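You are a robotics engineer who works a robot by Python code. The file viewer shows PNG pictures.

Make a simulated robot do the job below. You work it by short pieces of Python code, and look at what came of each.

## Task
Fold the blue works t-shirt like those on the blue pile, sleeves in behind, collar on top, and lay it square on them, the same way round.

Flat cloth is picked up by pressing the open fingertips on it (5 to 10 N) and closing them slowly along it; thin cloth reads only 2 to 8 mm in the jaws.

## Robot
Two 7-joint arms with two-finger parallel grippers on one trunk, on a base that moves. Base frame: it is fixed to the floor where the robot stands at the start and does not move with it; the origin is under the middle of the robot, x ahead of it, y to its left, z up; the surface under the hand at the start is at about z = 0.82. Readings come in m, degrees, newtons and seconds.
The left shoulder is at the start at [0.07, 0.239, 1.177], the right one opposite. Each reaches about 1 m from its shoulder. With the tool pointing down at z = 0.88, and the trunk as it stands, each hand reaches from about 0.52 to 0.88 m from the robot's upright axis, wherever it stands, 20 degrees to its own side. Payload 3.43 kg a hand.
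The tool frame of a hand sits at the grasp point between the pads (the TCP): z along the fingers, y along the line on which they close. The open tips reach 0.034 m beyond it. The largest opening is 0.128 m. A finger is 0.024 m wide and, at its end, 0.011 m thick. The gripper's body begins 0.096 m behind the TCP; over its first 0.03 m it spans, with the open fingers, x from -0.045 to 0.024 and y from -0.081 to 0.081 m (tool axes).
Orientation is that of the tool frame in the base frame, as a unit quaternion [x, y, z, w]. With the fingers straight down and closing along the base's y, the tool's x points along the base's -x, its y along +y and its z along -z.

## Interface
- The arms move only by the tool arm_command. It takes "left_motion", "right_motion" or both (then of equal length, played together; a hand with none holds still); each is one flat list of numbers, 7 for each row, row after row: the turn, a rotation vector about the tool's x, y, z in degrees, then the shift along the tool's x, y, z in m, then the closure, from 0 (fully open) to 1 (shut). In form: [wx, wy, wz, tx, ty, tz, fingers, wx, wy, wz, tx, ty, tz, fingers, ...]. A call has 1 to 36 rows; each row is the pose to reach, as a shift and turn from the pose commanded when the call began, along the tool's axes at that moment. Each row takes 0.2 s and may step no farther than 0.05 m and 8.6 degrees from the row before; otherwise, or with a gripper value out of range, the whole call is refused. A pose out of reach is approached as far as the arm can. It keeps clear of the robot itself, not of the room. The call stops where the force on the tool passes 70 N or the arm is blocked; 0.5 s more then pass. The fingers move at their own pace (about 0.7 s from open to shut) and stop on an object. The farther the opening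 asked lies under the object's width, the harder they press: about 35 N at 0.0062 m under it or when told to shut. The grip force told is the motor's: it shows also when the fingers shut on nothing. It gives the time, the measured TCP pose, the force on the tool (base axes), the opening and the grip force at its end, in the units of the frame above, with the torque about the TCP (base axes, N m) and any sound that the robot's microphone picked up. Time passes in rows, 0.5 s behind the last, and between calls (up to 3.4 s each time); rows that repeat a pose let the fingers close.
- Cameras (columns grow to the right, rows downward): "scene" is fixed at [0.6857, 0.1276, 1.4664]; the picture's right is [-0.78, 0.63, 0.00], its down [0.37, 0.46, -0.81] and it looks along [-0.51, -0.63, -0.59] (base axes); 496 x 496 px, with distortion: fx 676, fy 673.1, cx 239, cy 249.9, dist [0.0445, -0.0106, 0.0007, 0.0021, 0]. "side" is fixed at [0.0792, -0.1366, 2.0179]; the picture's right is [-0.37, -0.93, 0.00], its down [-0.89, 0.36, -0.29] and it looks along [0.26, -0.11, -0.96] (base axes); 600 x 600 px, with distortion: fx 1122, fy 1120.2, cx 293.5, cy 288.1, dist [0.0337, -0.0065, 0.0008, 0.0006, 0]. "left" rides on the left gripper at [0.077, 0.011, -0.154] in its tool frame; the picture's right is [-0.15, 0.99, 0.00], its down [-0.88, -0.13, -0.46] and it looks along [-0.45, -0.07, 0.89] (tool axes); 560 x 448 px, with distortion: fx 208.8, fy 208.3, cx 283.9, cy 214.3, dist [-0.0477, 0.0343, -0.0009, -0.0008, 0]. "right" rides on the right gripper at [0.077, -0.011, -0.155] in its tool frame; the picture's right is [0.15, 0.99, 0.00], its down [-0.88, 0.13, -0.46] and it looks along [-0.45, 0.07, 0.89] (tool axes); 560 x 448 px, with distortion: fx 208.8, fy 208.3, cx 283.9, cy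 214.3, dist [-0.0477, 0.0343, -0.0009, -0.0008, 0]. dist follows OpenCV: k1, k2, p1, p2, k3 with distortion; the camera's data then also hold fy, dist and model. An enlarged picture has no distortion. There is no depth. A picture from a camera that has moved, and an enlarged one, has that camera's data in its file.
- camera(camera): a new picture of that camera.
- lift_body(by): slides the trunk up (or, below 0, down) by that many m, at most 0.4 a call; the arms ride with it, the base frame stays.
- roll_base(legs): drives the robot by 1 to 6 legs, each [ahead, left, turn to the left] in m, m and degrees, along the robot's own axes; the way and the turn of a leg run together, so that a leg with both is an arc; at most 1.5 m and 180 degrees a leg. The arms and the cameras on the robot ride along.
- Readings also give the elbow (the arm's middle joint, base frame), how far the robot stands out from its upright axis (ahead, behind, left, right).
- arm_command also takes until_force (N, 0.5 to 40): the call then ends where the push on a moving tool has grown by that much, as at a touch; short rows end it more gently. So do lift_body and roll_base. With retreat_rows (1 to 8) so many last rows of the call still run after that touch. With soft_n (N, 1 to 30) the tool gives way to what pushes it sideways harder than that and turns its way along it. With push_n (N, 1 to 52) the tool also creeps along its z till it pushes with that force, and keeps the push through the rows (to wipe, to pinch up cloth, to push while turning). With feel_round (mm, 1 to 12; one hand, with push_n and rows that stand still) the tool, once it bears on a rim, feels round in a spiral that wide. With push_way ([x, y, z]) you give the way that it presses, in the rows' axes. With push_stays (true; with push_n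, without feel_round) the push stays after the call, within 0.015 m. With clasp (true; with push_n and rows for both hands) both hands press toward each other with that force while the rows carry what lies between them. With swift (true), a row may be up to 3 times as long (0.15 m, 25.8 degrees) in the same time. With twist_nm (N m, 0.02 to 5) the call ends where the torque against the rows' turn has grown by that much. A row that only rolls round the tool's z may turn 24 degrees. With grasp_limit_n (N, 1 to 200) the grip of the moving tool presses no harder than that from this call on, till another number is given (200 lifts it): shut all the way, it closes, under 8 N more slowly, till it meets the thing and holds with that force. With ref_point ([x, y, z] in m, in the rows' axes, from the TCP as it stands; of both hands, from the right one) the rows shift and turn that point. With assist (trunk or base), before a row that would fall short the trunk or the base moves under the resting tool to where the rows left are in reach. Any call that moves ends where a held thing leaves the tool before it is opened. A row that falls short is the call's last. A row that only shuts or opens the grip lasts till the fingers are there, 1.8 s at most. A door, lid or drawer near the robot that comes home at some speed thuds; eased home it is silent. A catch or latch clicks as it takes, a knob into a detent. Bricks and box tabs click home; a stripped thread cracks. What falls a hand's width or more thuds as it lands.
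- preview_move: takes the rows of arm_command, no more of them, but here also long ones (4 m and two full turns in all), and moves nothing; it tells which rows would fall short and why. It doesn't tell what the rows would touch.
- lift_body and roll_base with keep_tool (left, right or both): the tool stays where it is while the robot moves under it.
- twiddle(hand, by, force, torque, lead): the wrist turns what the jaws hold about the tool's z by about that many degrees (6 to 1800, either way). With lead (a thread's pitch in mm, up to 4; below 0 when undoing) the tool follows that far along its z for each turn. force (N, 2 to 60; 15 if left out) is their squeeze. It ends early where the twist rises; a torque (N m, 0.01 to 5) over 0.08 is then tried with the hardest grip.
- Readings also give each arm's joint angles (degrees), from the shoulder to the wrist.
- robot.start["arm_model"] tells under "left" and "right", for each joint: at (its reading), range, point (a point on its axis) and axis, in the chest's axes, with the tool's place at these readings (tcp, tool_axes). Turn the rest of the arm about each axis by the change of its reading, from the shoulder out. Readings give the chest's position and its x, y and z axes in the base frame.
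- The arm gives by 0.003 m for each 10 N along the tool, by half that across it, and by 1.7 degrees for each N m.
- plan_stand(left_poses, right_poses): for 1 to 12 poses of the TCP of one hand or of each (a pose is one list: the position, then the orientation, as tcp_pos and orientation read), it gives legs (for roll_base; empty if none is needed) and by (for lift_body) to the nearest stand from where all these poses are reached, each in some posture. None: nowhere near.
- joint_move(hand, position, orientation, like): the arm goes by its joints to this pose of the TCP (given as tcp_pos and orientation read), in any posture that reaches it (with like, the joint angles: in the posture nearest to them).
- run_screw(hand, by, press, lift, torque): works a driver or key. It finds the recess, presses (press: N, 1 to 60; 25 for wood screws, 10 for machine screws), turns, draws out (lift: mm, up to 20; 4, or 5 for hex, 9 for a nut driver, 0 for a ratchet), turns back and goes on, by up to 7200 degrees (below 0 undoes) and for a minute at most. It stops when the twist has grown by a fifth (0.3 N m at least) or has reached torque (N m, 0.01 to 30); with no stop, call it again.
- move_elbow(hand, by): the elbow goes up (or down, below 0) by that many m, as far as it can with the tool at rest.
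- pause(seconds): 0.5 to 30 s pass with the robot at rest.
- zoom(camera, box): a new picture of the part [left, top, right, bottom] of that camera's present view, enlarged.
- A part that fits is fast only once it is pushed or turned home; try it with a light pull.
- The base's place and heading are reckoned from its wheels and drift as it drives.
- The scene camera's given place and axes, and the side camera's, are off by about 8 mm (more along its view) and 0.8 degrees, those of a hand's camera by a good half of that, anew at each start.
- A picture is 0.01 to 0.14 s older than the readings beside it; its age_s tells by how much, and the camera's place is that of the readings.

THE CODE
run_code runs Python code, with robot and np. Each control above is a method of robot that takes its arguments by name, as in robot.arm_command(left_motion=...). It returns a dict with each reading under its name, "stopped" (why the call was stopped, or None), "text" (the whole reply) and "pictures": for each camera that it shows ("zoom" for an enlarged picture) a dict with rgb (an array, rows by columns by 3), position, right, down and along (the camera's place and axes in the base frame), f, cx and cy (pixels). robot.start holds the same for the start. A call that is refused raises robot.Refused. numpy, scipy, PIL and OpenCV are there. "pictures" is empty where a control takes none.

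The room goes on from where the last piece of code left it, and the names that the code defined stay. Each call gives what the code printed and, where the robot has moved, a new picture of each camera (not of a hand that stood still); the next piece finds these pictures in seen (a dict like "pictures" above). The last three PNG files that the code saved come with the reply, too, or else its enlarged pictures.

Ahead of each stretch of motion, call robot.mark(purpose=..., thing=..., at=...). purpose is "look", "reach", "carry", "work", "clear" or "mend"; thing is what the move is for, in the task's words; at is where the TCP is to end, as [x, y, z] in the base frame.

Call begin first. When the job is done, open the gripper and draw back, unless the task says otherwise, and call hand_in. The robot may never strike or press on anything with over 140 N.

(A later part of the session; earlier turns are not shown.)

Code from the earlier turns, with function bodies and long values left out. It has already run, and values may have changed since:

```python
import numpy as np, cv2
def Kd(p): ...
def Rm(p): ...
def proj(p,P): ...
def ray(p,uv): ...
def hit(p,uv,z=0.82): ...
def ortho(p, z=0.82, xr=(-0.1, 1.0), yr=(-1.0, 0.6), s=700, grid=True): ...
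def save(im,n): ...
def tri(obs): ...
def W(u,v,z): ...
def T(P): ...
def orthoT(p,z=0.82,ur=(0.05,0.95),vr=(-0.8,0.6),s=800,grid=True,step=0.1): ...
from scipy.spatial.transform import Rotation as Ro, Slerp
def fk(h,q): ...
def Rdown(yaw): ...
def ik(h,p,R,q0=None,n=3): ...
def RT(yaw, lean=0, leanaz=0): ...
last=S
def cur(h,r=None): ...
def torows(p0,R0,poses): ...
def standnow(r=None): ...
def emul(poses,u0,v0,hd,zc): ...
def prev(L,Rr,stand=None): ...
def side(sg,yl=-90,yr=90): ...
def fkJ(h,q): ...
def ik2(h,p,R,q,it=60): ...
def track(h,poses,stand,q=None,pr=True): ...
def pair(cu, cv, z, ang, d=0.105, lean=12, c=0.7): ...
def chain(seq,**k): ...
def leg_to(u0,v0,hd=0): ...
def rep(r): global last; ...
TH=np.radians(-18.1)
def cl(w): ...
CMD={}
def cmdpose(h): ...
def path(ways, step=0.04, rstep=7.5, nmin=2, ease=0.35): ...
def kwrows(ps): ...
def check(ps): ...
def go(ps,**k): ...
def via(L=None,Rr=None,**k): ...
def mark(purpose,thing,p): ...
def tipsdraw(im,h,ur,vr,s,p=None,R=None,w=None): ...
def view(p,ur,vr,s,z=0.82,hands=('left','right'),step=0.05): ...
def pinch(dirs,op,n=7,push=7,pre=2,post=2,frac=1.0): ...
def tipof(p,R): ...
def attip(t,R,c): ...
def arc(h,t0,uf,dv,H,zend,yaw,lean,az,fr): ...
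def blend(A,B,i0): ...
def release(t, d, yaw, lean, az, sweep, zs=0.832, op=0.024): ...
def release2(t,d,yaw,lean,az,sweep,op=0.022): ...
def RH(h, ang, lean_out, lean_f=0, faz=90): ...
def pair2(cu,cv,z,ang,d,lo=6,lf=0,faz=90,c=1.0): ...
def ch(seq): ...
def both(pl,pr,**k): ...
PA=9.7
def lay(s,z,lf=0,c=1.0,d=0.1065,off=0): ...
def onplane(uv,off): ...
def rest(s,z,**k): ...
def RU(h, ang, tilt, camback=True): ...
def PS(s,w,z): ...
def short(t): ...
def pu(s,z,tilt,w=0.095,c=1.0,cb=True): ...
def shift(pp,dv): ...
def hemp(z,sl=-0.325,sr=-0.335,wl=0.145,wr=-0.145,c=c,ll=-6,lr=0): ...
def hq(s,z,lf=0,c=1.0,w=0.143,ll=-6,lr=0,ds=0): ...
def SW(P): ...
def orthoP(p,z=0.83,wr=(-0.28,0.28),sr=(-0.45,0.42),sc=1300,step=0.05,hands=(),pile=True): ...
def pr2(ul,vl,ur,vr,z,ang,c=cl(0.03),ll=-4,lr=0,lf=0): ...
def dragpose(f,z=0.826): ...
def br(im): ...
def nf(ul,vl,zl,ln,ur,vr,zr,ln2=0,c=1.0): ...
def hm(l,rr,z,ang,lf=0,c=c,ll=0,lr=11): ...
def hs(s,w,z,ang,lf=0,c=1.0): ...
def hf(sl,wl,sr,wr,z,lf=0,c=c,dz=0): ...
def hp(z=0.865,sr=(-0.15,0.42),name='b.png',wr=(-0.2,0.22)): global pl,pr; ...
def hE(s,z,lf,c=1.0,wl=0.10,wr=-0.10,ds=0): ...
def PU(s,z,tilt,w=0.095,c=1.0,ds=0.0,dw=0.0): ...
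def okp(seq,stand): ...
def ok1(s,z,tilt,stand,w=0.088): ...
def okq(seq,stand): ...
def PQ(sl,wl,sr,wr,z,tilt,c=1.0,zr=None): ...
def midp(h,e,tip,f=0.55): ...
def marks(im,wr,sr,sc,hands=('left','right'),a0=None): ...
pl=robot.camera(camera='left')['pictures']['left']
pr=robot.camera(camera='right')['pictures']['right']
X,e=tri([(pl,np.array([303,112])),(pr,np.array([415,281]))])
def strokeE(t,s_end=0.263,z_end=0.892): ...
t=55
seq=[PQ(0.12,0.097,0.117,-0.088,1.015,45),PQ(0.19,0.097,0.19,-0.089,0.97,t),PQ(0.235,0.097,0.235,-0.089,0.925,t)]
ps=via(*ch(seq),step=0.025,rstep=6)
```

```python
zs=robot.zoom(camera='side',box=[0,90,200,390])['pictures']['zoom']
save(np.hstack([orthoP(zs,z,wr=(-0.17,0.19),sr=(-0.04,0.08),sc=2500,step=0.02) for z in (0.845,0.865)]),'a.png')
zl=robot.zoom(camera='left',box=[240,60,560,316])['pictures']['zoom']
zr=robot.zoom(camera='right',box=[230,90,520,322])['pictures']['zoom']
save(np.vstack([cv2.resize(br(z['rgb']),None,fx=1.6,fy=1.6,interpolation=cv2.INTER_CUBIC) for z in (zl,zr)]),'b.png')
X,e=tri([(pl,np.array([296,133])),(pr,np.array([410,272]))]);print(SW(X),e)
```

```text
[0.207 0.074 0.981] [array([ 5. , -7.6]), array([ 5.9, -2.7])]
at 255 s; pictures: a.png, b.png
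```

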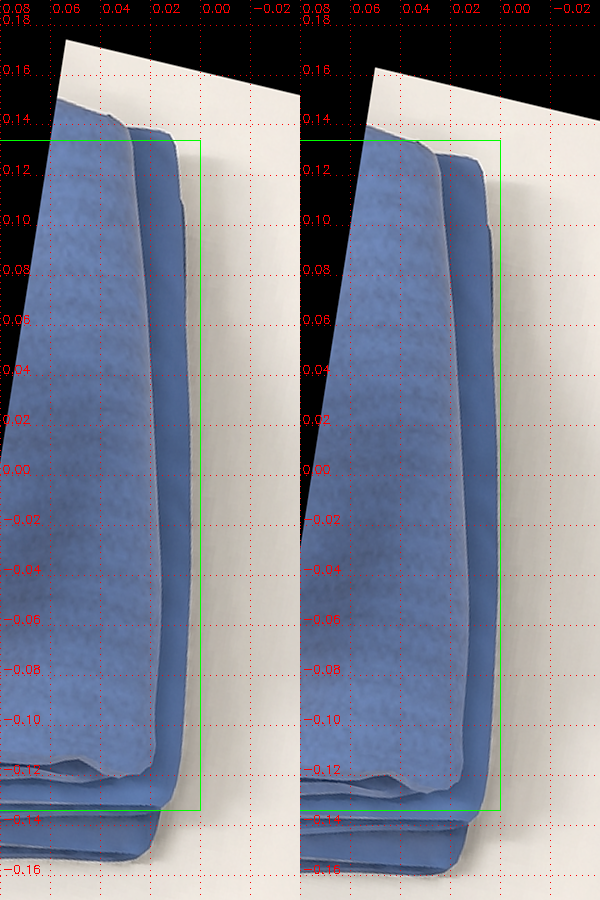

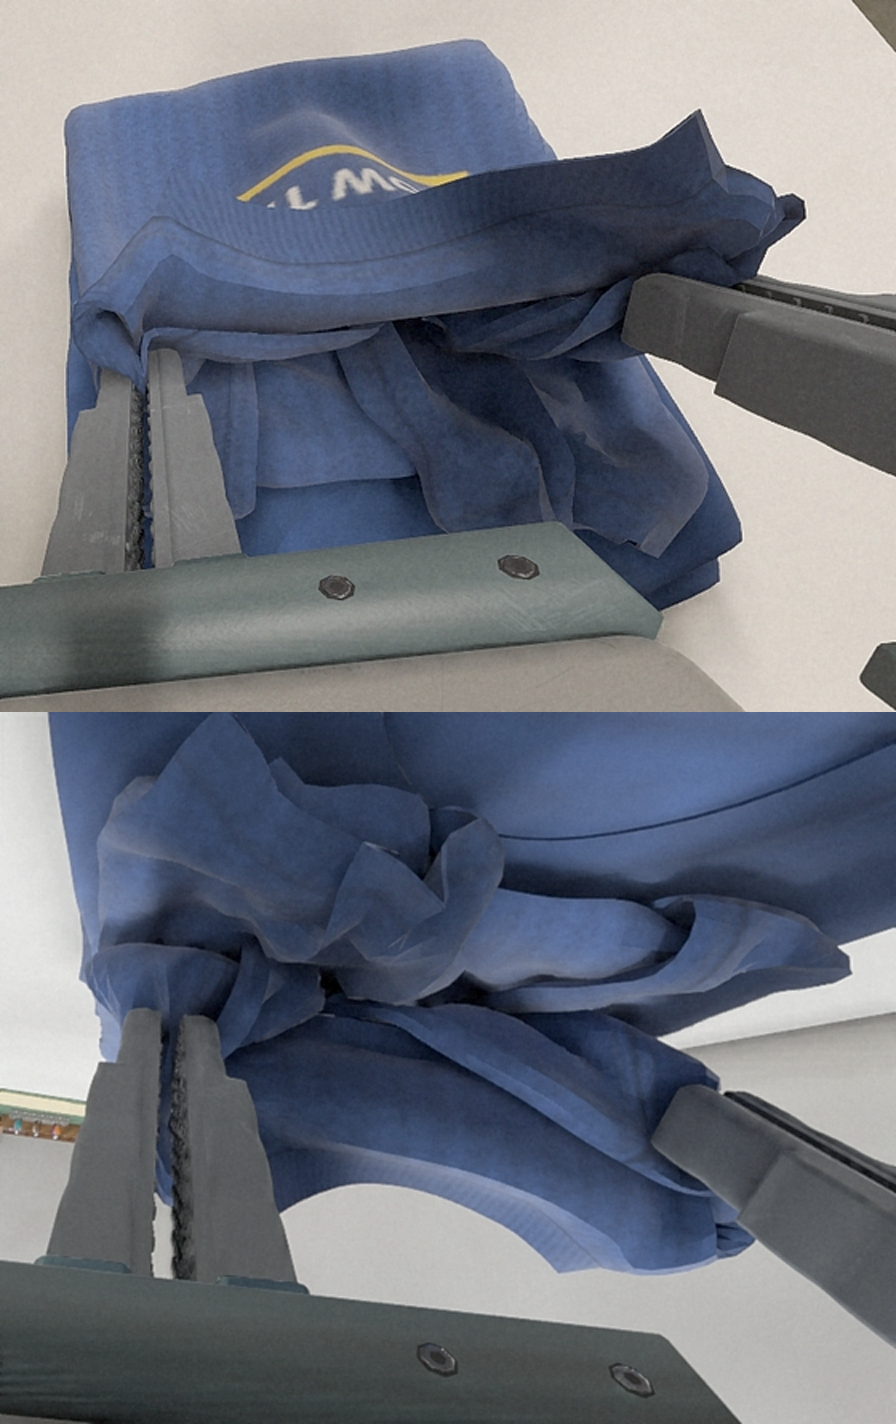

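```python
def sq(t): return [PQ(0.237,0.097,0.237,-0.089,0.925,50),PQ(0.25,0.097,0.25,-0.089,0.91,(55+t)/2),PQ(0.26,0.097,0.26,-0.089,0.90,t),PQ(0.31,0.105,0.31,-0.1,0.915,t,cl(0.03))]
for (u0,v0) in ((-0.012,0.23),(-0.02,0.3),(-0.06,0.28),(-0.06,0.35),(-0.12,0.32),(-0.16,0.38)):
    for hd in (10,18,28,38):
        print(u0,v0,hd,[okp(sq(t),(u0,v0,hd,1.291))[:40] for t in (65,75,85)])
print(last['trunk travel left (down, up)'])
```

```text
-0.012 0.23 10 ['right(row 2: joint 2, 6 at its end (1 is', 'right(row 2: joint 2, 6 at its end (1 is', 'right(row 2: joint 2, 6 at its end (1 is']
-0.012 0.23 18 ['right(row 3: joint 2, 6 at its end (1 is', 'right(row 2: joint 2, 6 at its end (1 is', 'right(row 2: joint 2, 6 at its end (1 is']
-0.012 0.23 28 ['ok', 'right(row 4: joint 2, 3, 6 at its end (1', 'right(row 3: joint 2, 3, 6 at its end (1']
-0.012 0.23 38 ['right(row 4: the arm would meet the othe', 'left (row 3: the arm would meet the othe', 'left (row 2: the arm would meet the othe']
-0.02 0.3 10 ['right(row 3: joint 2, 6 at its end (1 is', 'right(row 3: joint 2, 6 at its end (1 is', 'right(row 2: joint 2, 6 at its end (1 is']
-0.02 0.3 18 ['ok', 'right(row 3: joint 2, 6 at its end (1 is', 'right(row 3: joint 2, 6 at its end (1 is']
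-0.02 0.3 28 ['ok', 'ok', 'right(row 3: joint 3, 6 at its end (1 is']
-0.02 0.3 38 ['ok', 'left (row 3: the arm would meet the othe', 'left (row 3: the arm would meet the othe']
-0.06 0.28 10 ['right(row 3: joint 2, 6 at its end (1 is', 'right(row 2: joint 2, 6 at its end (1 is', 'right(row 2: joint 2, 6 at its end (1 is']
-0.06 0.28 18 ['right(row 4: joint 2, 6 at its end (1 is', 'right(row 3: joint 2, 6 at its end (1 is', 'right(row 3: joint 2, 6 at its end (1 is']
-0.06 0.28 28 ['ok', 'right(row 4: the arm would meet the othe', 'left (row 3: the arm would meet the othe']
-0.06 0.28 38 ['left (row 1: the arm would meet the othe', 'left (row 1: the arm would meet the othe', 'left (row 1: the arm would meet the othe']
-0.06 0.35 10 ['right(row 4: joint 2, 6 at its end (1 is', 'right(row 3: joint 2, 6 at its end (1 is', 'right(row 3: joint 2, 6 at its end (1 is']
-0.06 0.35 18 ['ok', 'right(row 4: joint 2, 3, 6 at its end (1', 'right(row 3: joint 3, 6 at its end (1 is']
-0.06 0.35 28 ['ok', 'ok', 'left (row 3: the arm is stretched; short']
-0.06 0.35 38 ['left (row 1: the arm would meet the othe', 'left (row 1: the arm would meet the othe', 'left (row 1: the arm would meet the othe']
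-0.12 0.32 10 ['right(row 4: joint 2, 6 at its end (1 is', 'right(row 3: joint 2, 6 at its end (1 is', 'right(row 2: joint 2, 6 at its end (1 is']
-0.12 0.32 18 ['ok', 'left (row 3: the arm is stretched; short', 'left (row 3: the arm is stretched; short']
-0.12 0.32 28 ['left (row 1: the arm would meet the othe', 'left (row 1: the arm would meet the othe', 'left (row 1: the arm would meet the othe']
-0.12 0.32 38 ['left (row 1: the arm would meet the othe', 'left (row 1: the arm would meet the othe', 'left (row 1: the arm would meet the othe']
-0.16 0.38 10 ['ok', 'left (row 3: the arm is stretched; short', 'left (row 3: the arm is stretched; short']
-0.16 0.38 18 ['left (row 1: the arm would meet the othe', 'left (row 1: the arm would meet the othe', 'left (row 1: the arm would meet the othe']
-0.16 0.38 28 ['left (row 1: the arm would meet the othe', 'left (row 1: the arm would meet the othe', 'left (row 1: the arm would meet the othe']
-0.16 0.38 38 ['left (row 1: joint 2 at its end (1 is at', 'left (row 1: joint 2 at its end (1 is at', 'left (row 1: joint 2 at its end (1 is at']
[-0.771, 0.169]
at 255 s; pictures: scene, side
```

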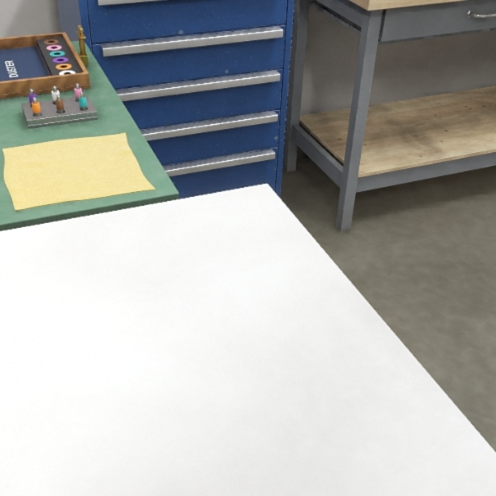

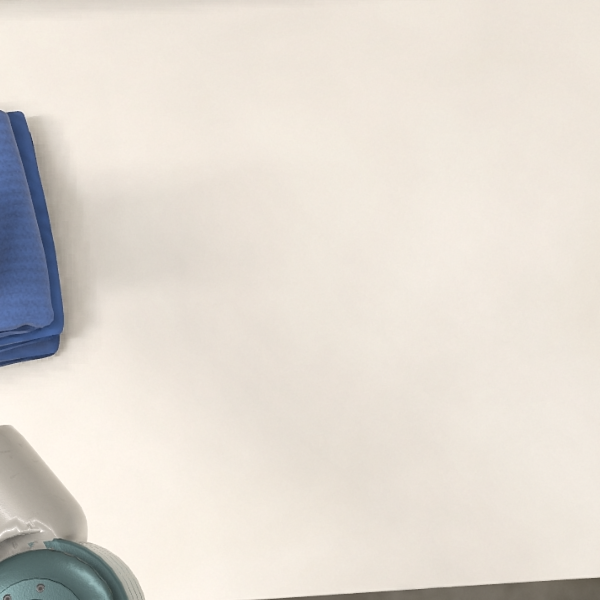

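```python
print(robot.start['text'][:3500])
print([k for k in robot.start if k!='pictures'])
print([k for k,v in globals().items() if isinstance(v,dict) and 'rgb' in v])
```

```text
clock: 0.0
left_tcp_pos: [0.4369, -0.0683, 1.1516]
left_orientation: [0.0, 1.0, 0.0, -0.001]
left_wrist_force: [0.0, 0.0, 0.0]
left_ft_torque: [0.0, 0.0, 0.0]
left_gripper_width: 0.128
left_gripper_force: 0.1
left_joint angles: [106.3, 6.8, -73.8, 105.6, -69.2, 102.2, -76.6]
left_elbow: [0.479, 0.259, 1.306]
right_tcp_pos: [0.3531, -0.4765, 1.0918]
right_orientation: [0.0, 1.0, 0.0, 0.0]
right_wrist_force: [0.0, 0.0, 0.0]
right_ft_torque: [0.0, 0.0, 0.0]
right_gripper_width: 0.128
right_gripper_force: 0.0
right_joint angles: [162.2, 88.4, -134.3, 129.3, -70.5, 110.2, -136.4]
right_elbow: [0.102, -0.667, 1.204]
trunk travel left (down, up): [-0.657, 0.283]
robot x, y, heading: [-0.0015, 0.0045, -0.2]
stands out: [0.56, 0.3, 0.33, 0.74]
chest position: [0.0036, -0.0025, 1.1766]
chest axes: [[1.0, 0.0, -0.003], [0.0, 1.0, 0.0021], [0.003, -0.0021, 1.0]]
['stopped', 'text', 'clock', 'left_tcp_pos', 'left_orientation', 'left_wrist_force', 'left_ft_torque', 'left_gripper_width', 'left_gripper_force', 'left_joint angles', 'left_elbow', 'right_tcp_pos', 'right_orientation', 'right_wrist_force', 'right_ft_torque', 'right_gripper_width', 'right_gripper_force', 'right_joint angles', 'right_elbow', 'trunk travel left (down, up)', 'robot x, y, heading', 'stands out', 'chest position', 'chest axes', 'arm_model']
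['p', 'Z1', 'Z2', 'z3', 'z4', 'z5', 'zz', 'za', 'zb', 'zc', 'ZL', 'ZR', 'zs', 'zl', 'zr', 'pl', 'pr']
at 255 s; pictures: none, as the robot has not moved
```

```python
def RZ(a): return Ro.from_euler('z',a,degrees=True).as_matrix()
def PY(s,z,tl,tr,al=0,ar=0,c=1.0,wl=0.097,wr=-0.089,ds=0,dz=0):
    return [attip(PS(s+ds,wl,z+dz),RZ(al)@RU('left',PA,tl),c),attip(PS(s-ds,wr,z-dz),RZ(ar)@RU('right',PA,tr,False),c)]
def sq2(t,al,ar): return [PY(0.245,0.915,(55+t)/2,(55+t)/2,al/2,ar*0.7),PY(0.255,0.90,t,t,al,ar),PY(0.305,0.915,t,t,al,ar,cl(0.03),0.105,-0.105)]
x,y,hh=last['robot x, y, heading'];st=(*T([x,y,0])[:2],hh-np.degrees(TH))
for cz in (1.291,1.2,1.1,1.38):
  for al,ar in ((0,0),(0,15),(0,25),(10,35)):
    print(cz,al,ar,[okp(sq2(t,al,ar),(*st,cz))[:44] for t in (65,75,85)])
```

```text
1.291 0 0 ['right(row 2: joint 2, 6 at its end (1 is at ', 'right(row 2: joint 2, 6 at its end (1 is at ', 'right(row 1: joint 2, 6 at its end (1 is at ']
1.291 0 15 ['right(row 2: joint 2, 6 at its end (1 is at ', 'right(row 2: joint 2, 6 at its end (1 is at ', 'right(row 1: joint 2, 6 at its end (1 is at ']
1.291 0 25 ['right(row 2: joint 2, 6 at its end (1 is at ', 'right(row 2: joint 2, 6 at its end (1 is at ', 'right(row 1: joint 2, 6 at its end (1 is at ']
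1.291 10 35 ['right(row 2: joint 2, 6 at its end (1 is at ', 'right(row 2: joint 2, 6 at its end (1 is at ', 'right(row 1: joint 2, 6 at its end (1 is at ']
1.2 0 0 ['right(row 2: joint 2, 6 at its end (1 is at ', 'right(row 1: joint 2, 6 at its end (1 is at ', 'right(row 1: joint 2, 6 at its end (1 is at ']
1.2 0 15 ['right(row 2: joint 2, 6 at its end (1 is at ', 'right(row 1: joint 2, 6 at its end (1 is at ', 'right(row 1: joint 2, 6 at its end (1 is at ']
1.2 0 25 ['right(row 2: joint 2, 6 at its end (1 is at ', 'right(row 2: joint 2, 6 at its end (1 is at ', 'right(row 1: joint 2, 6 at its end (1 is at ']
1.2 10 35 ['right(row 2: joint 2, 6 at its end (1 is at ', 'right(row 2: joint 2, 6 at its end (1 is at ', 'right(row 1: joint 2, 6 at its end (1 is at ']
1.1 0 0 ["right(row 2: the arm would meet the robot's ", "right(row 1: the arm would meet the robot's ", "right(row 1: the arm would meet the robot's "]
1.1 0 15 ['right(row 2: joint 2, 6 at its end (1 is at ', "right(row 1: the arm would meet the robot's ", "right(row 1: the arm would meet the robot's "]
1.1 0 25 ["right(row 2: the arm would meet the robot's ", "right(row 1: the arm would meet the robot's ", "right(row 1: the arm would meet the robot's "]
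1.1 10 35 ["right(row 2: the arm would meet the robot's ", "right(row 1: the arm would meet the robot's ", "right(row 1: the arm would meet the robot's "]
1.38 0 0 ['right(row 2: joint 2 at its end (1 is at the', 'right(row 1: joint 2, 6 at its end (1 is at ', 'left (row 2: the arm would meet the other ar']
1.38 0 15 ["right(row 2: the arm would meet the robot's ", 'right(row 1: joint 2, 6 at its end (1 is at ', 'left (row 2: the arm would meet the other ar']
1.38 0 25 ["right(row 2: the arm would meet the robot's ", "right(row 1: the arm would meet the robot's ", 'left (row 2: the arm would meet the other ar']
1.38 10 35 ["right(row 2: the arm would meet the robot's ", "right(row 1: the arm would meet the robot's ", 'right(row 1: joint 2, 6 at its end (1 is at ']
at 255 s; pictures: scene, side
```

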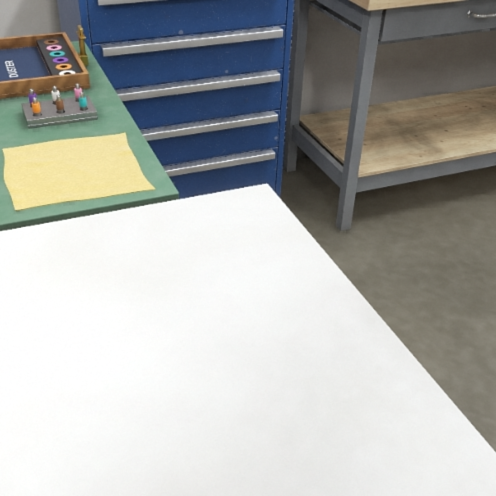

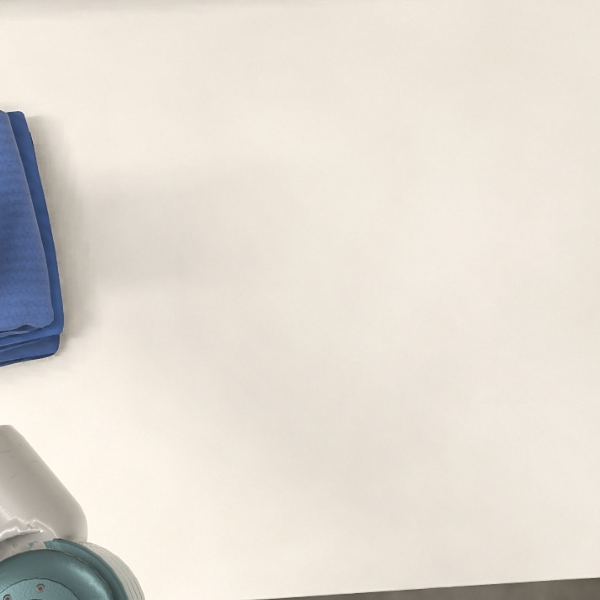

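```python
def sq3(tl,tr): return [PY(0.237,0.925,55,55),PY(0.245,0.915,(55+tl)/2,(55+tr)/2),PY(0.255,0.90,tl,tr),PY(0.28,0.905,tl,tr-4,0,0,cl(0.03),0.103,-0.098),PY(0.32,0.925,tl-15,tr-15,0,0,cl(0.03),0.108,-0.105)]
for st in ((-0.02,0.25,26),(-0.02,0.25,29),(-0.02,0.25,32),(-0.025,0.27,27),(-0.025,0.27,30),(-0.03,0.29,27)):
    d=np.array([0.18-st[0],0.62-st[1]]);a=np.radians(st[2])
    print(st,'leg',np.round([d@[np.cos(a),np.sin(a)],d@[-np.sin(a),np.cos(a)]],3),[okp(sq3(*t),(*st,1.291))[:40] for t in ((75,72),(78,78),(85,76),(82,82))])
```

```text
(-0.02, 0.25, 26) leg [0.342 0.245] ['ok', 'right(row 3: joint 2, 3, 6 at its end (1', 'ok', 'right(row 3: joint 2, 3, 6 at its end (1']
(-0.02, 0.25, 29) leg [0.354 0.227] ['ok', 'ok', 'left (row 3: the arm would meet the othe', 'right(row 3: joint 3, 6 at its end (1 is']
(-0.02, 0.25, 32) leg [0.366 0.208] ['ok', 'ok', 'left (row 3: the arm would meet the othe', 'left (row 3: the arm would meet the othe']
(-0.025, 0.27, 27) leg [0.342 0.219] ['ok', 'ok', 'ok', 'right(row 3: joint 3, 6 at its end (1 is']
(-0.025, 0.27, 30) leg [0.353 0.201] ['ok', 'ok', 'left (row 3: the arm would meet the othe', 'right(row 3: joint 3, 6 at its end (1 is']
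(-0.03, 0.29, 27) leg [0.337 0.199] ['ok', 'ok', 'ok', 'right(row 3: joint 3, 6 at its end (1 is']
at 255 s; pictures: scene, side
```

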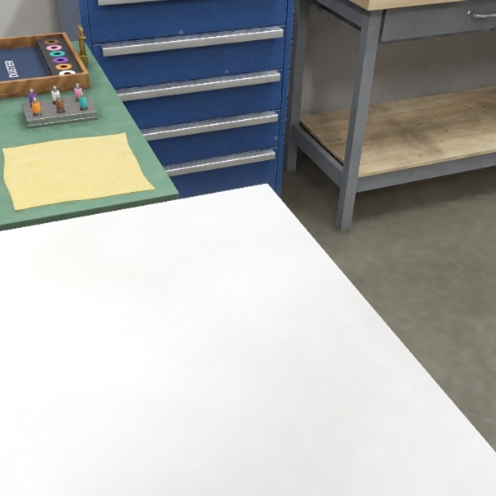

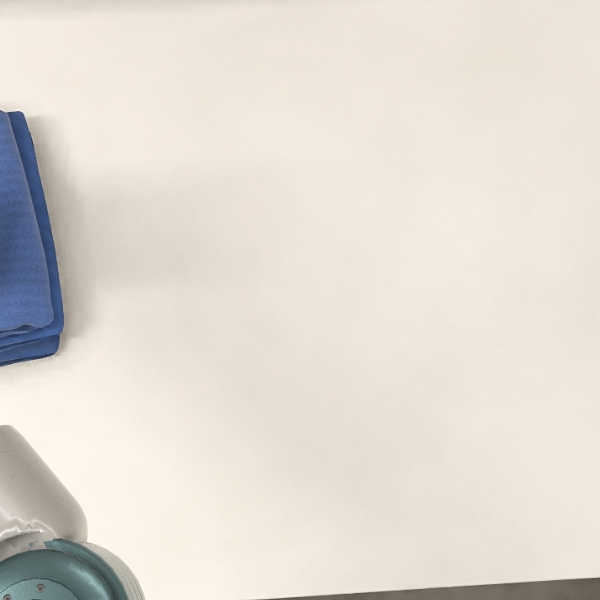

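```python
def campose(pic,h,pose):
    p0,R0=cur(h);p1,R1=pose[0],pose[1];M=R1@R0.T;q=dict(pic)
    q['position']=p1+M@(np.array(pic['position'])-p0)
    for k in ('right','down','along'): q[k]=M@np.array(pic[k])
    return q
d=hf(0.278,0.102,0.290,-0.102,0.935,-12,1.0)
ql,qr=campose(pl,'left',d[0]),campose(pr,'right',d[1])
for a,b in (((428,78),(151,87)),((472,96),(102,48))):
    X,e=tri([(ql,np.array(a)),(qr,np.array(b))]);print(SW(X),T(X),e)
am=robot.start['arm_model']['left'];print({k:(v if k in('tcp',) else None) for k,v in am.items()} if isinstance(am,dict) else am)
print(am)
```

```text
[0.562 0.015 0.788] [0.485 0.69  0.788] [array([ 1.6, -0.1]), array([1.5, 0.5])]
[0.614 0.051 0.819] [0.511 0.748 0.819] [array([ 0.4, -0. ]), array([0.5, 0.3])]
{'at': None, 'range': None, 'point': None, 'axis': None, 'slides': None, 'tcp': [0.4299, -0.0634, -0.0217], 'tool_axes': None}
{'at': [106.34, 6.81, -73.83, 105.65, -69.16, 102.21, -76.62], 'range': [[-66.0, 170.0], [-23.0, 147.0], [-147.0, 147.0], [2.0, 144.0], [-164.0, 164.0], [-115.0, 115.0], [-172.0, 172.0]], 'point': [[0.0664, 0.1658, 0.0002], [0.0664, 0.242, 0.0], [0.1888, 0.2573, 0.0363], [0.4753, 0.2619, 0.1307], [0.4809, 0.155, 0.1653], [0.4288, -0.0625, 0.2143], [0.429, -0.0627, 0.1593]], 'axis': [[0.0, -1.0, 0.0021], [-0.2842, 0.0021, 0.9588], [-0.952, -0.1192, -0.282], [0.3046, -0.2784, -0.9109], [0.2278, 0.9499, -0.2141], [0.9727, -0.232, 0.0057], [-0.0049, 0.0039, 1.0]], 'slides': [False, False, False, False, False, False, False], 'tcp': [0.4299, -0.0634, -0.0217], 'tool_axes': [[-1.0, 0.0006, -0.0049], [0.0006, 1.0, -0.0039], [0.0049, -0.0039, -1.0]]}
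at 255 s; pictures: none, as the robot has not moved
```

```python
mark('carry','blue works t-shirt',PY(0.255,0.90,82,77)[0][0])
r=rep(robot.roll_base(legs=[leg_to(-0.028,0.265,28)],keep_tool='both'));CMD.clear()
for h in ('left','right'): print(h,SW(tipof(*cur(h))))
ps=via(*ch([PY(0.243,0.917,70,67),PY(0.25,0.908,82,77)]),step=0.02,rstep=5)
if r['stopped'] is None and check(ps): r=go(ps)
for h in ('left','right'): print(h,SW(tipof(*cur(h))))
hp(0.87,sr=(-0.1,0.42))
save(np.hstack([cv2.resize(br(p['rgb']),None,fx=1.5,fy=1.5,interpolation=cv2.INTER_CUBIC) for p in (pl,pr)]),'a.png')
```

```text
stopped None | clock 257.4
left [0.615 0.413 0.944] F [ 2.1 -1.7 -2.9] w 0.0043 34.7 [61.9, 5.6, -70.0, 61.5, -72.2, 63.9, -70.1]
right [0.432 0.381 0.945] F [ 0.1 -0.2 -0.8] w 0.0055 34.5 [95.3, -3.9, -131.9, 93.4, -67.9, 99.9, 16.7]
base [-0.024  0.269] 28.300000000000004 chest z 1.2909 [0.76, 0.3, 0.34, 0.31]
left [0.239 0.098 0.925]
right [ 0.238 -0.088  0.925]
6 rows: every row is in reach
stopped None | clock 261.2
left [0.612 0.431 0.913] F [ 4.3 -2.1 -3.3] w 0.0043 35.0 [62.5, 2.8, -92.1, 37.8, -15.1, 68.5, -112.3]
right [0.429 0.399 0.916] F [-0.4 -0.3 -0.6] w 0.0055 34.9 [84.9, -17.1, -144.5, 70.6, -61.5, 114.9, 7.6]
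base [-0.024  0.269] 28.200000000000003 chest z 1.291 [0.77, 0.3, 0.31, 0.31]
left [0.251 0.097 0.908]
right [ 0.25  -0.089  0.908]
at 261 s; pictures: scene, right, left, side, b.png, a.png
```

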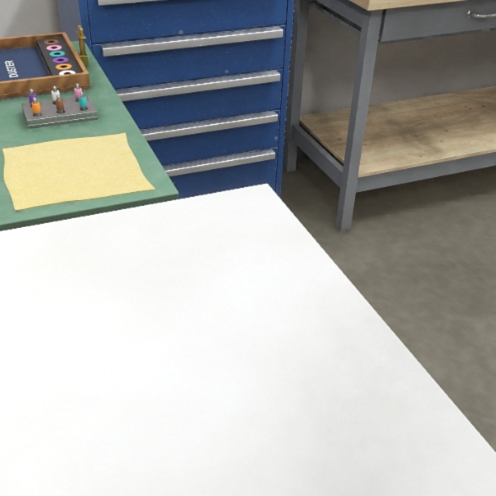

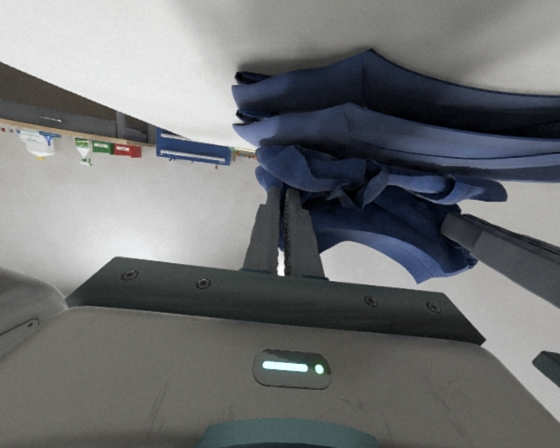

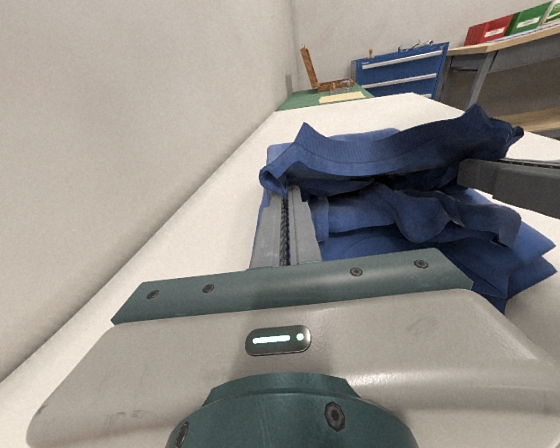

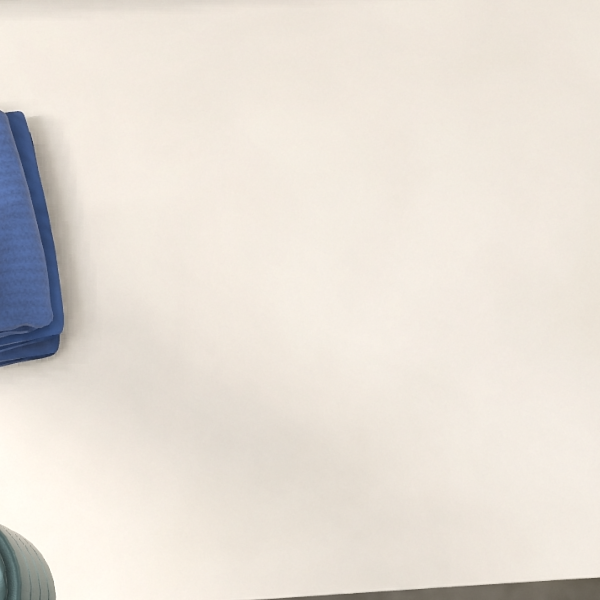

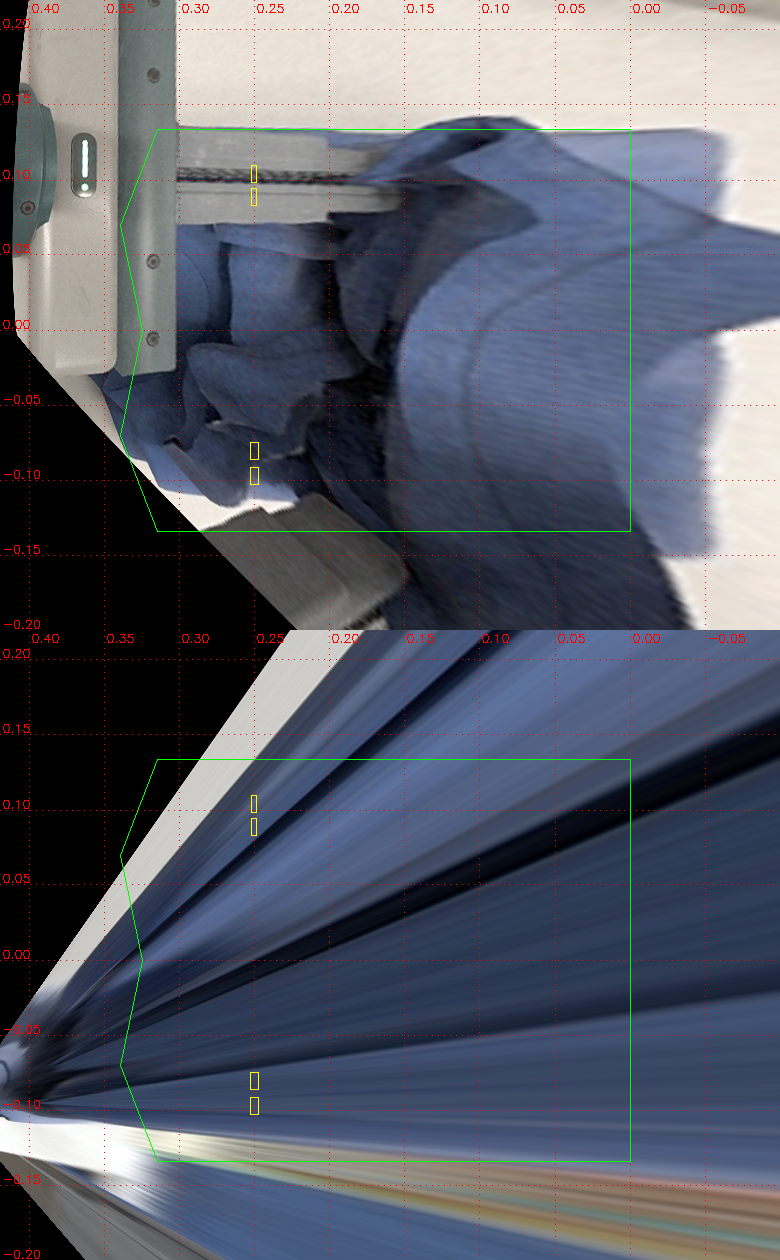

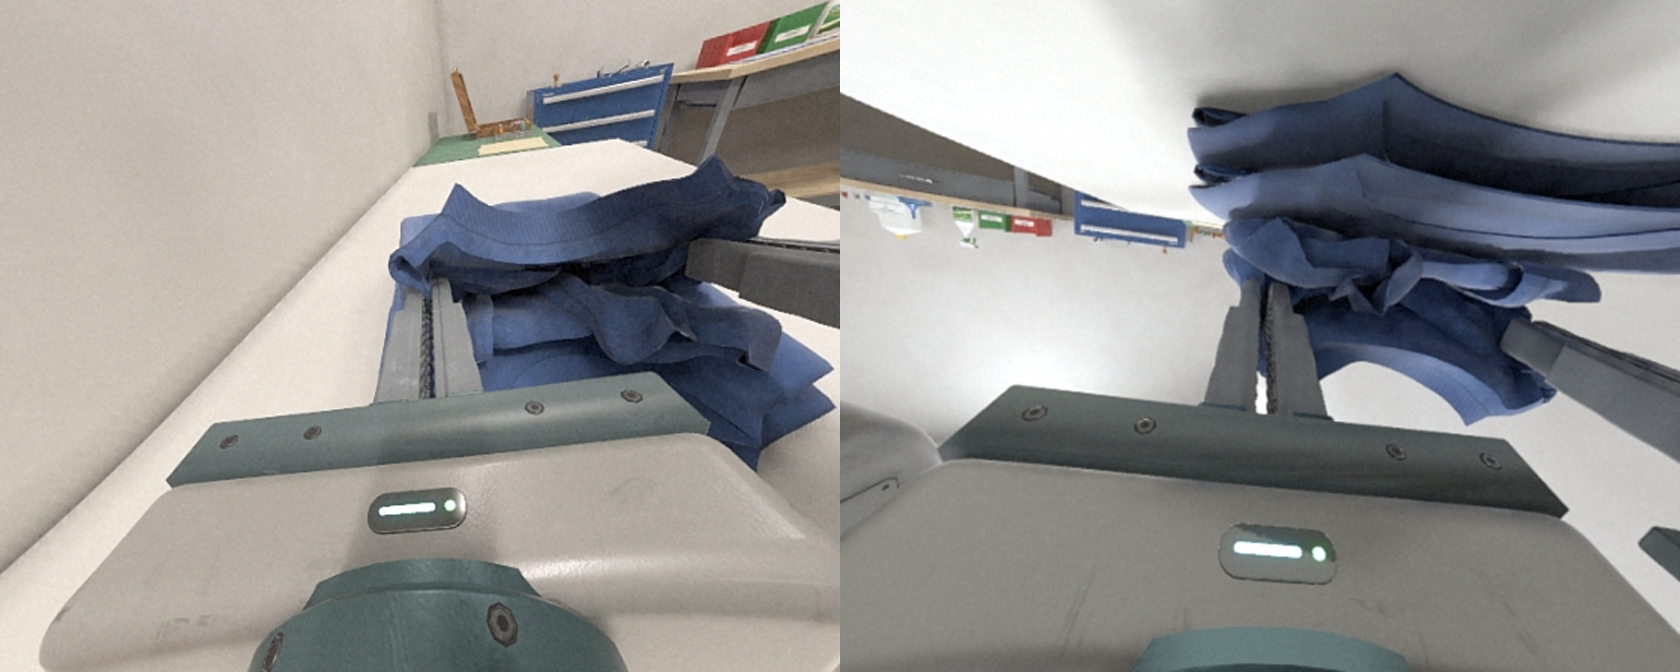

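```python
X,e=tri([(pl,np.array([304,122])),(pr,np.array([419,283]))]);print('far tip',SW(X),e)
X,e=tri([(pl,np.array([259,178])),(pr,np.array([477,262]))]);print('far corner',SW(X),e)
# neck edge: left-ray fan against right-camera silhouette
edgeR=np.array([[322,251],[335,243],[350,241],[365,244],[380,251],[395,260],[408,271],[419,283]])
edgeL=np.array([[304,122],[315,131],[330,136],[350,138],[375,135],[400,130],[425,124],[450,117],[465,112],[477,103]],float)
dl=np.vstack([np.linspace(a,b,12) for a,b in zip(edgeL,edgeL[1:])])
for uv in edgeR:
    c=[tri([(pl,q),(pr,uv)]) for q in dl];i=np.argmin([np.abs(np.array(x[1])).sum() for x in c]);print(uv,SW(c[i][0]),c[i][1])
zl=robot.zoom(camera='left',box=[240,60,560,316])['pictures']['zoom']
zr=robot.zoom(camera='right',box=[220,70,520,310])['pictures']['zoom']
save(np.vstack([cv2.resize(br(z),None,fx=1.6,fy=1.6,interpolation=cv2.INTER_CUBIC) for z in (zl['rgb'],zr['rgb'][::-1,::-1])]),'b.png')
```

```text
far tip [0.259 0.071 0.978] [array([ 1. , -1.9]), array([ 1.2, -0.7])]
far corner [0.27  0.113 0.942] [array([ 0.4, -0.8]), array([ 0.8, -0.2])]
[322 251] [ 0.249 -0.04   0.959] [array([-0.3,  0.2]), array([-0.1,  0.2])]
[335 243] [ 0.236 -0.023  0.953] [array([ 0.2, -0.3]), array([ 0.2, -0.2])]
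[350 241] [ 0.231 -0.005  0.95 ] [array([-0.,  0.]), array([-0.,  0.])]
[365 244] [0.234 0.013 0.951] [array([ 0.1, -0.1]), array([ 0.1, -0.1])]
[380 251] [0.242 0.028 0.954] [array([ 0.2, -0.3]), array([ 0.2, -0.1])]
[395 260] [0.252 0.041 0.958] [array([ 0., -0.]), array([0., 0.])]
[408 271] [0.264 0.049 0.964] [array([ 0.1, -0.1]), array([ 0.1, -0. ])]
[419 283] [0.279 0.053 0.968] [array([ 0.1, -0.2]), array([ 0.1, -0.1])]
at 261 s; pictures: b.png
```

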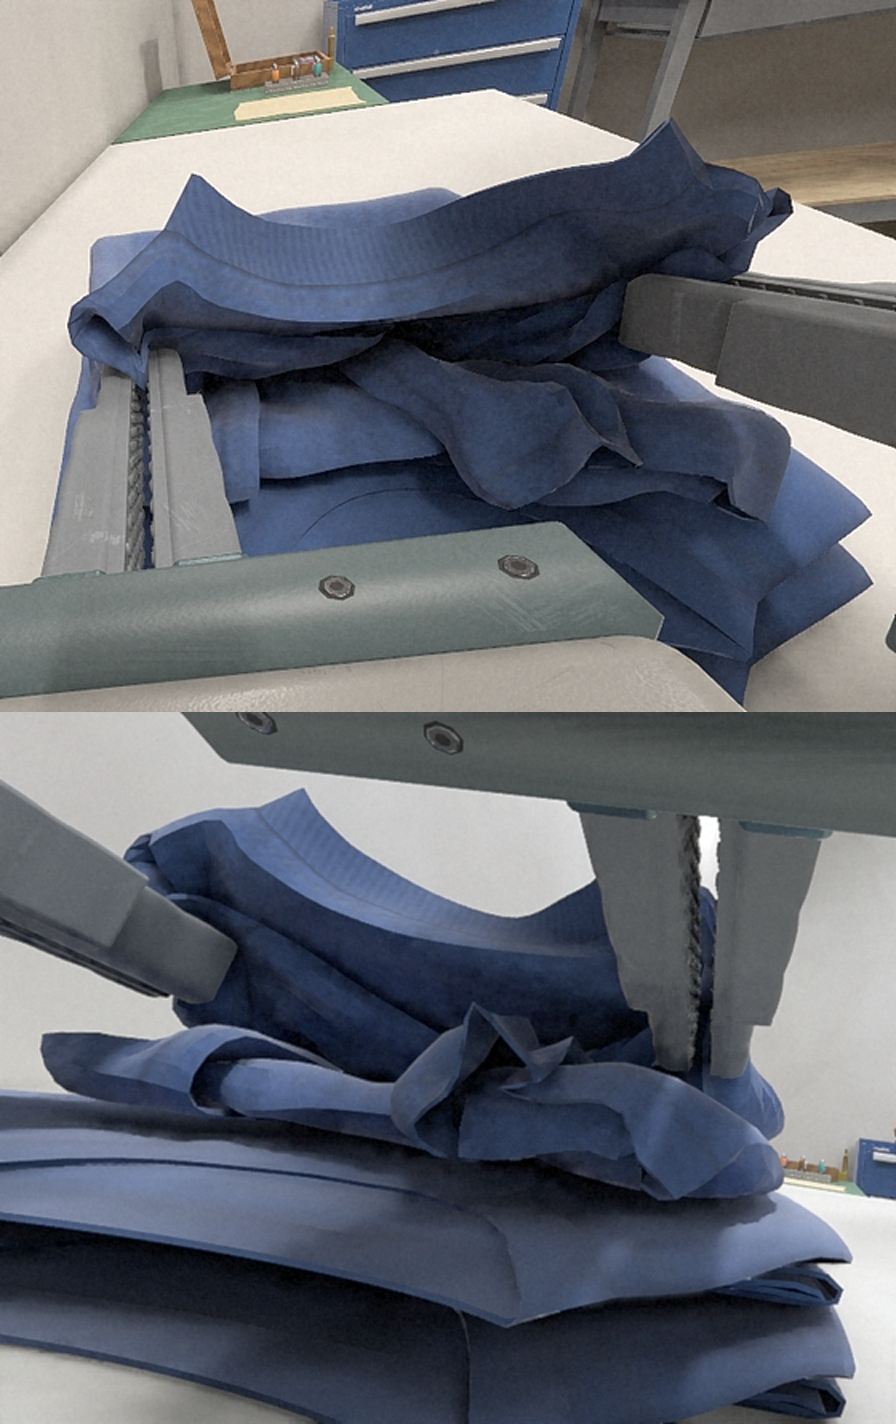

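```python
a=PY(0.258,0.901,82,75,0,0,1.0,0.104,-0.094)
b=PY(0.264,0.900,82,74,0,0,cl(0.012),0.108,-0.098)
c_=PY(0.274,0.900,80,72,0,0,cl(0.026),0.115,-0.105)
d=PY(0.31,0.900,70,62,0,0,cl(0.028),0.120,-0.110)
e=PY(0.348,0.905,55,50,0,0,cl(0.028),0.122,-0.112)
f=PY(0.365,0.96,38,34,0,0,cl(0.028),0.122,-0.112)
p1=both(*a,step=0.006)
p2=path({'left':[c_[0],d[0],e[0],f[0]],'right':[c_[1],d[1],e[1],f[1]]},step=0.018,rstep=6)
ps={h:p1[h]+[b[i],c_[i],c_[i]]+p2[h] for i,h in enumerate(('left','right'))}
ok=check(ps)
```

```text
15 rows: right hand would fall short: row 4, 5, 6, 7 (row 4: the arm would meet the other arm; short by 0.004 m and 1.0 degrees; the last pose is in reach with the trunk moved by -0.05 m; with assist the robot looks for a place from which the rows are in reach)
at 261 s; pictures: scene, side
```

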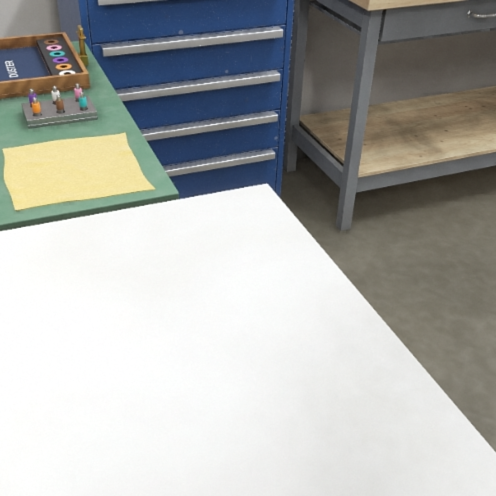

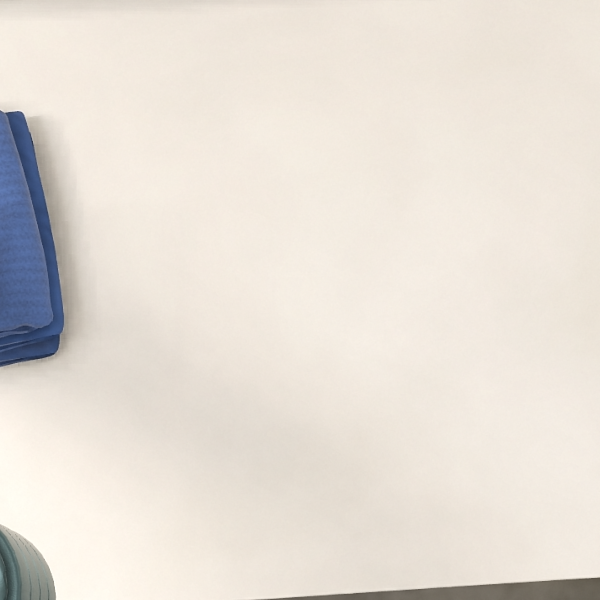

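```python
def rel(dl,dr,wr0=0):
    a=PY(0.258,0.901,82-dl*0.3,75-dr*0.3,0,0,1.0,0.104,-0.094)
    b=PY(0.264,0.900,82-dl*0.6,74-dr*0.6,0,0,cl(0.012),0.108,-0.098)
    c_=PY(0.274,0.900,80-dl,72-dr,0,0,cl(0.026),0.115,-0.105+wr0)
    d=PY(0.31,0.900,70-dl,62-dr,0,0,cl(0.028),0.120,-0.110+wr0)
    e=PY(0.348,0.905,55-dl,50-dr,0,0,cl(0.028),0.122,-0.112+wr0)
    f=PY(0.365,0.96,38-dl,34-dr,0,0,cl(0.028),0.122,-0.112+wr0)
    p1=both(*a,step=0.006)
    p2=path({'left':[c_[0],d[0],e[0],f[0]],'right':[c_[1],d[1],e[1],f[1]]},step=0.018,rstep=6)
    return {h:p1[h]+[b[i],c_[i],c_[i]]+p2[h] for i,h in enumerate(('left','right'))}
for k in ((4,0),(0,3),(4,3),(8,3),(8,6)):
    print(k,end=' ');check(rel(*k))
```

```text
(4, 0) 15 rows: every row is in reach
(0, 3) 15 rows: right hand would fall short: row 4 (row 4: the arm would meet the other arm; short by 0.004 m and 1.0 degrees; the last pose is in reach with the trunk moved by -0.05 m; with assist the robot looks for a place from which the rows are in reach)
(4, 3) 15 rows: every row is in reach
(8, 3) 14 rows: every row is in reach
(8, 6) 14 rows: every row is in reach
at 261 s; pictures: scene, side
```

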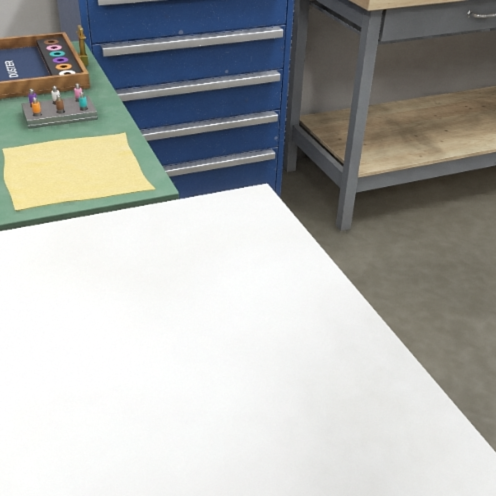

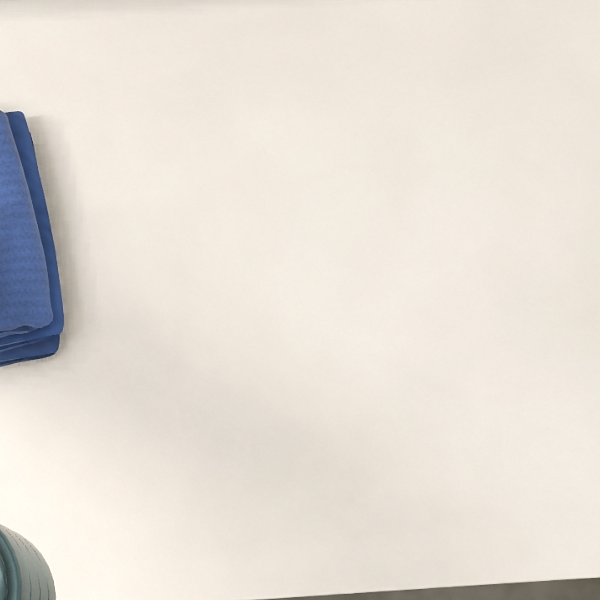

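```python
ps=rel(4,1)
mark('clear','blue works t-shirt',ps['left'][-1][0])
if check(ps): r=go(ps)
for h in ('left','right'): print(h,SW(tipof(*cur(h))))
hp(0.875,sr=(-0.1,0.42))
save(np.hstack([cv2.resize(br(p['rgb']),None,fx=1.5,fy=1.5,interpolation=cv2.INTER_CUBIC) for p in (pl,pr)]),'a.png')
```

```text
15 rows: every row is in reach
stopped None | clock 265.0
left [0.619 0.534 0.988] F [ 1.5 -1.2 -2.8] w 0.0285 0.0 [95.5, 7.1, -122.1, 61.2, -31.5, 53.7, -79.9]
right [0.389 0.494 0.989] F [ 0.8  0.4 -0.6] w 0.0288 0.1 [101.6, -5.7, -120.3, 93.2, -67.2, 89.7, 18.3]
base [-0.024  0.269] 28.200000000000003 chest z 1.2906 [0.8, 0.3, 0.35, 0.3]
left [0.366 0.121 0.96 ]
right [ 0.365 -0.112  0.96 ]
at 265 s; pictures: scene, right, left, side, b.png, a.png
```

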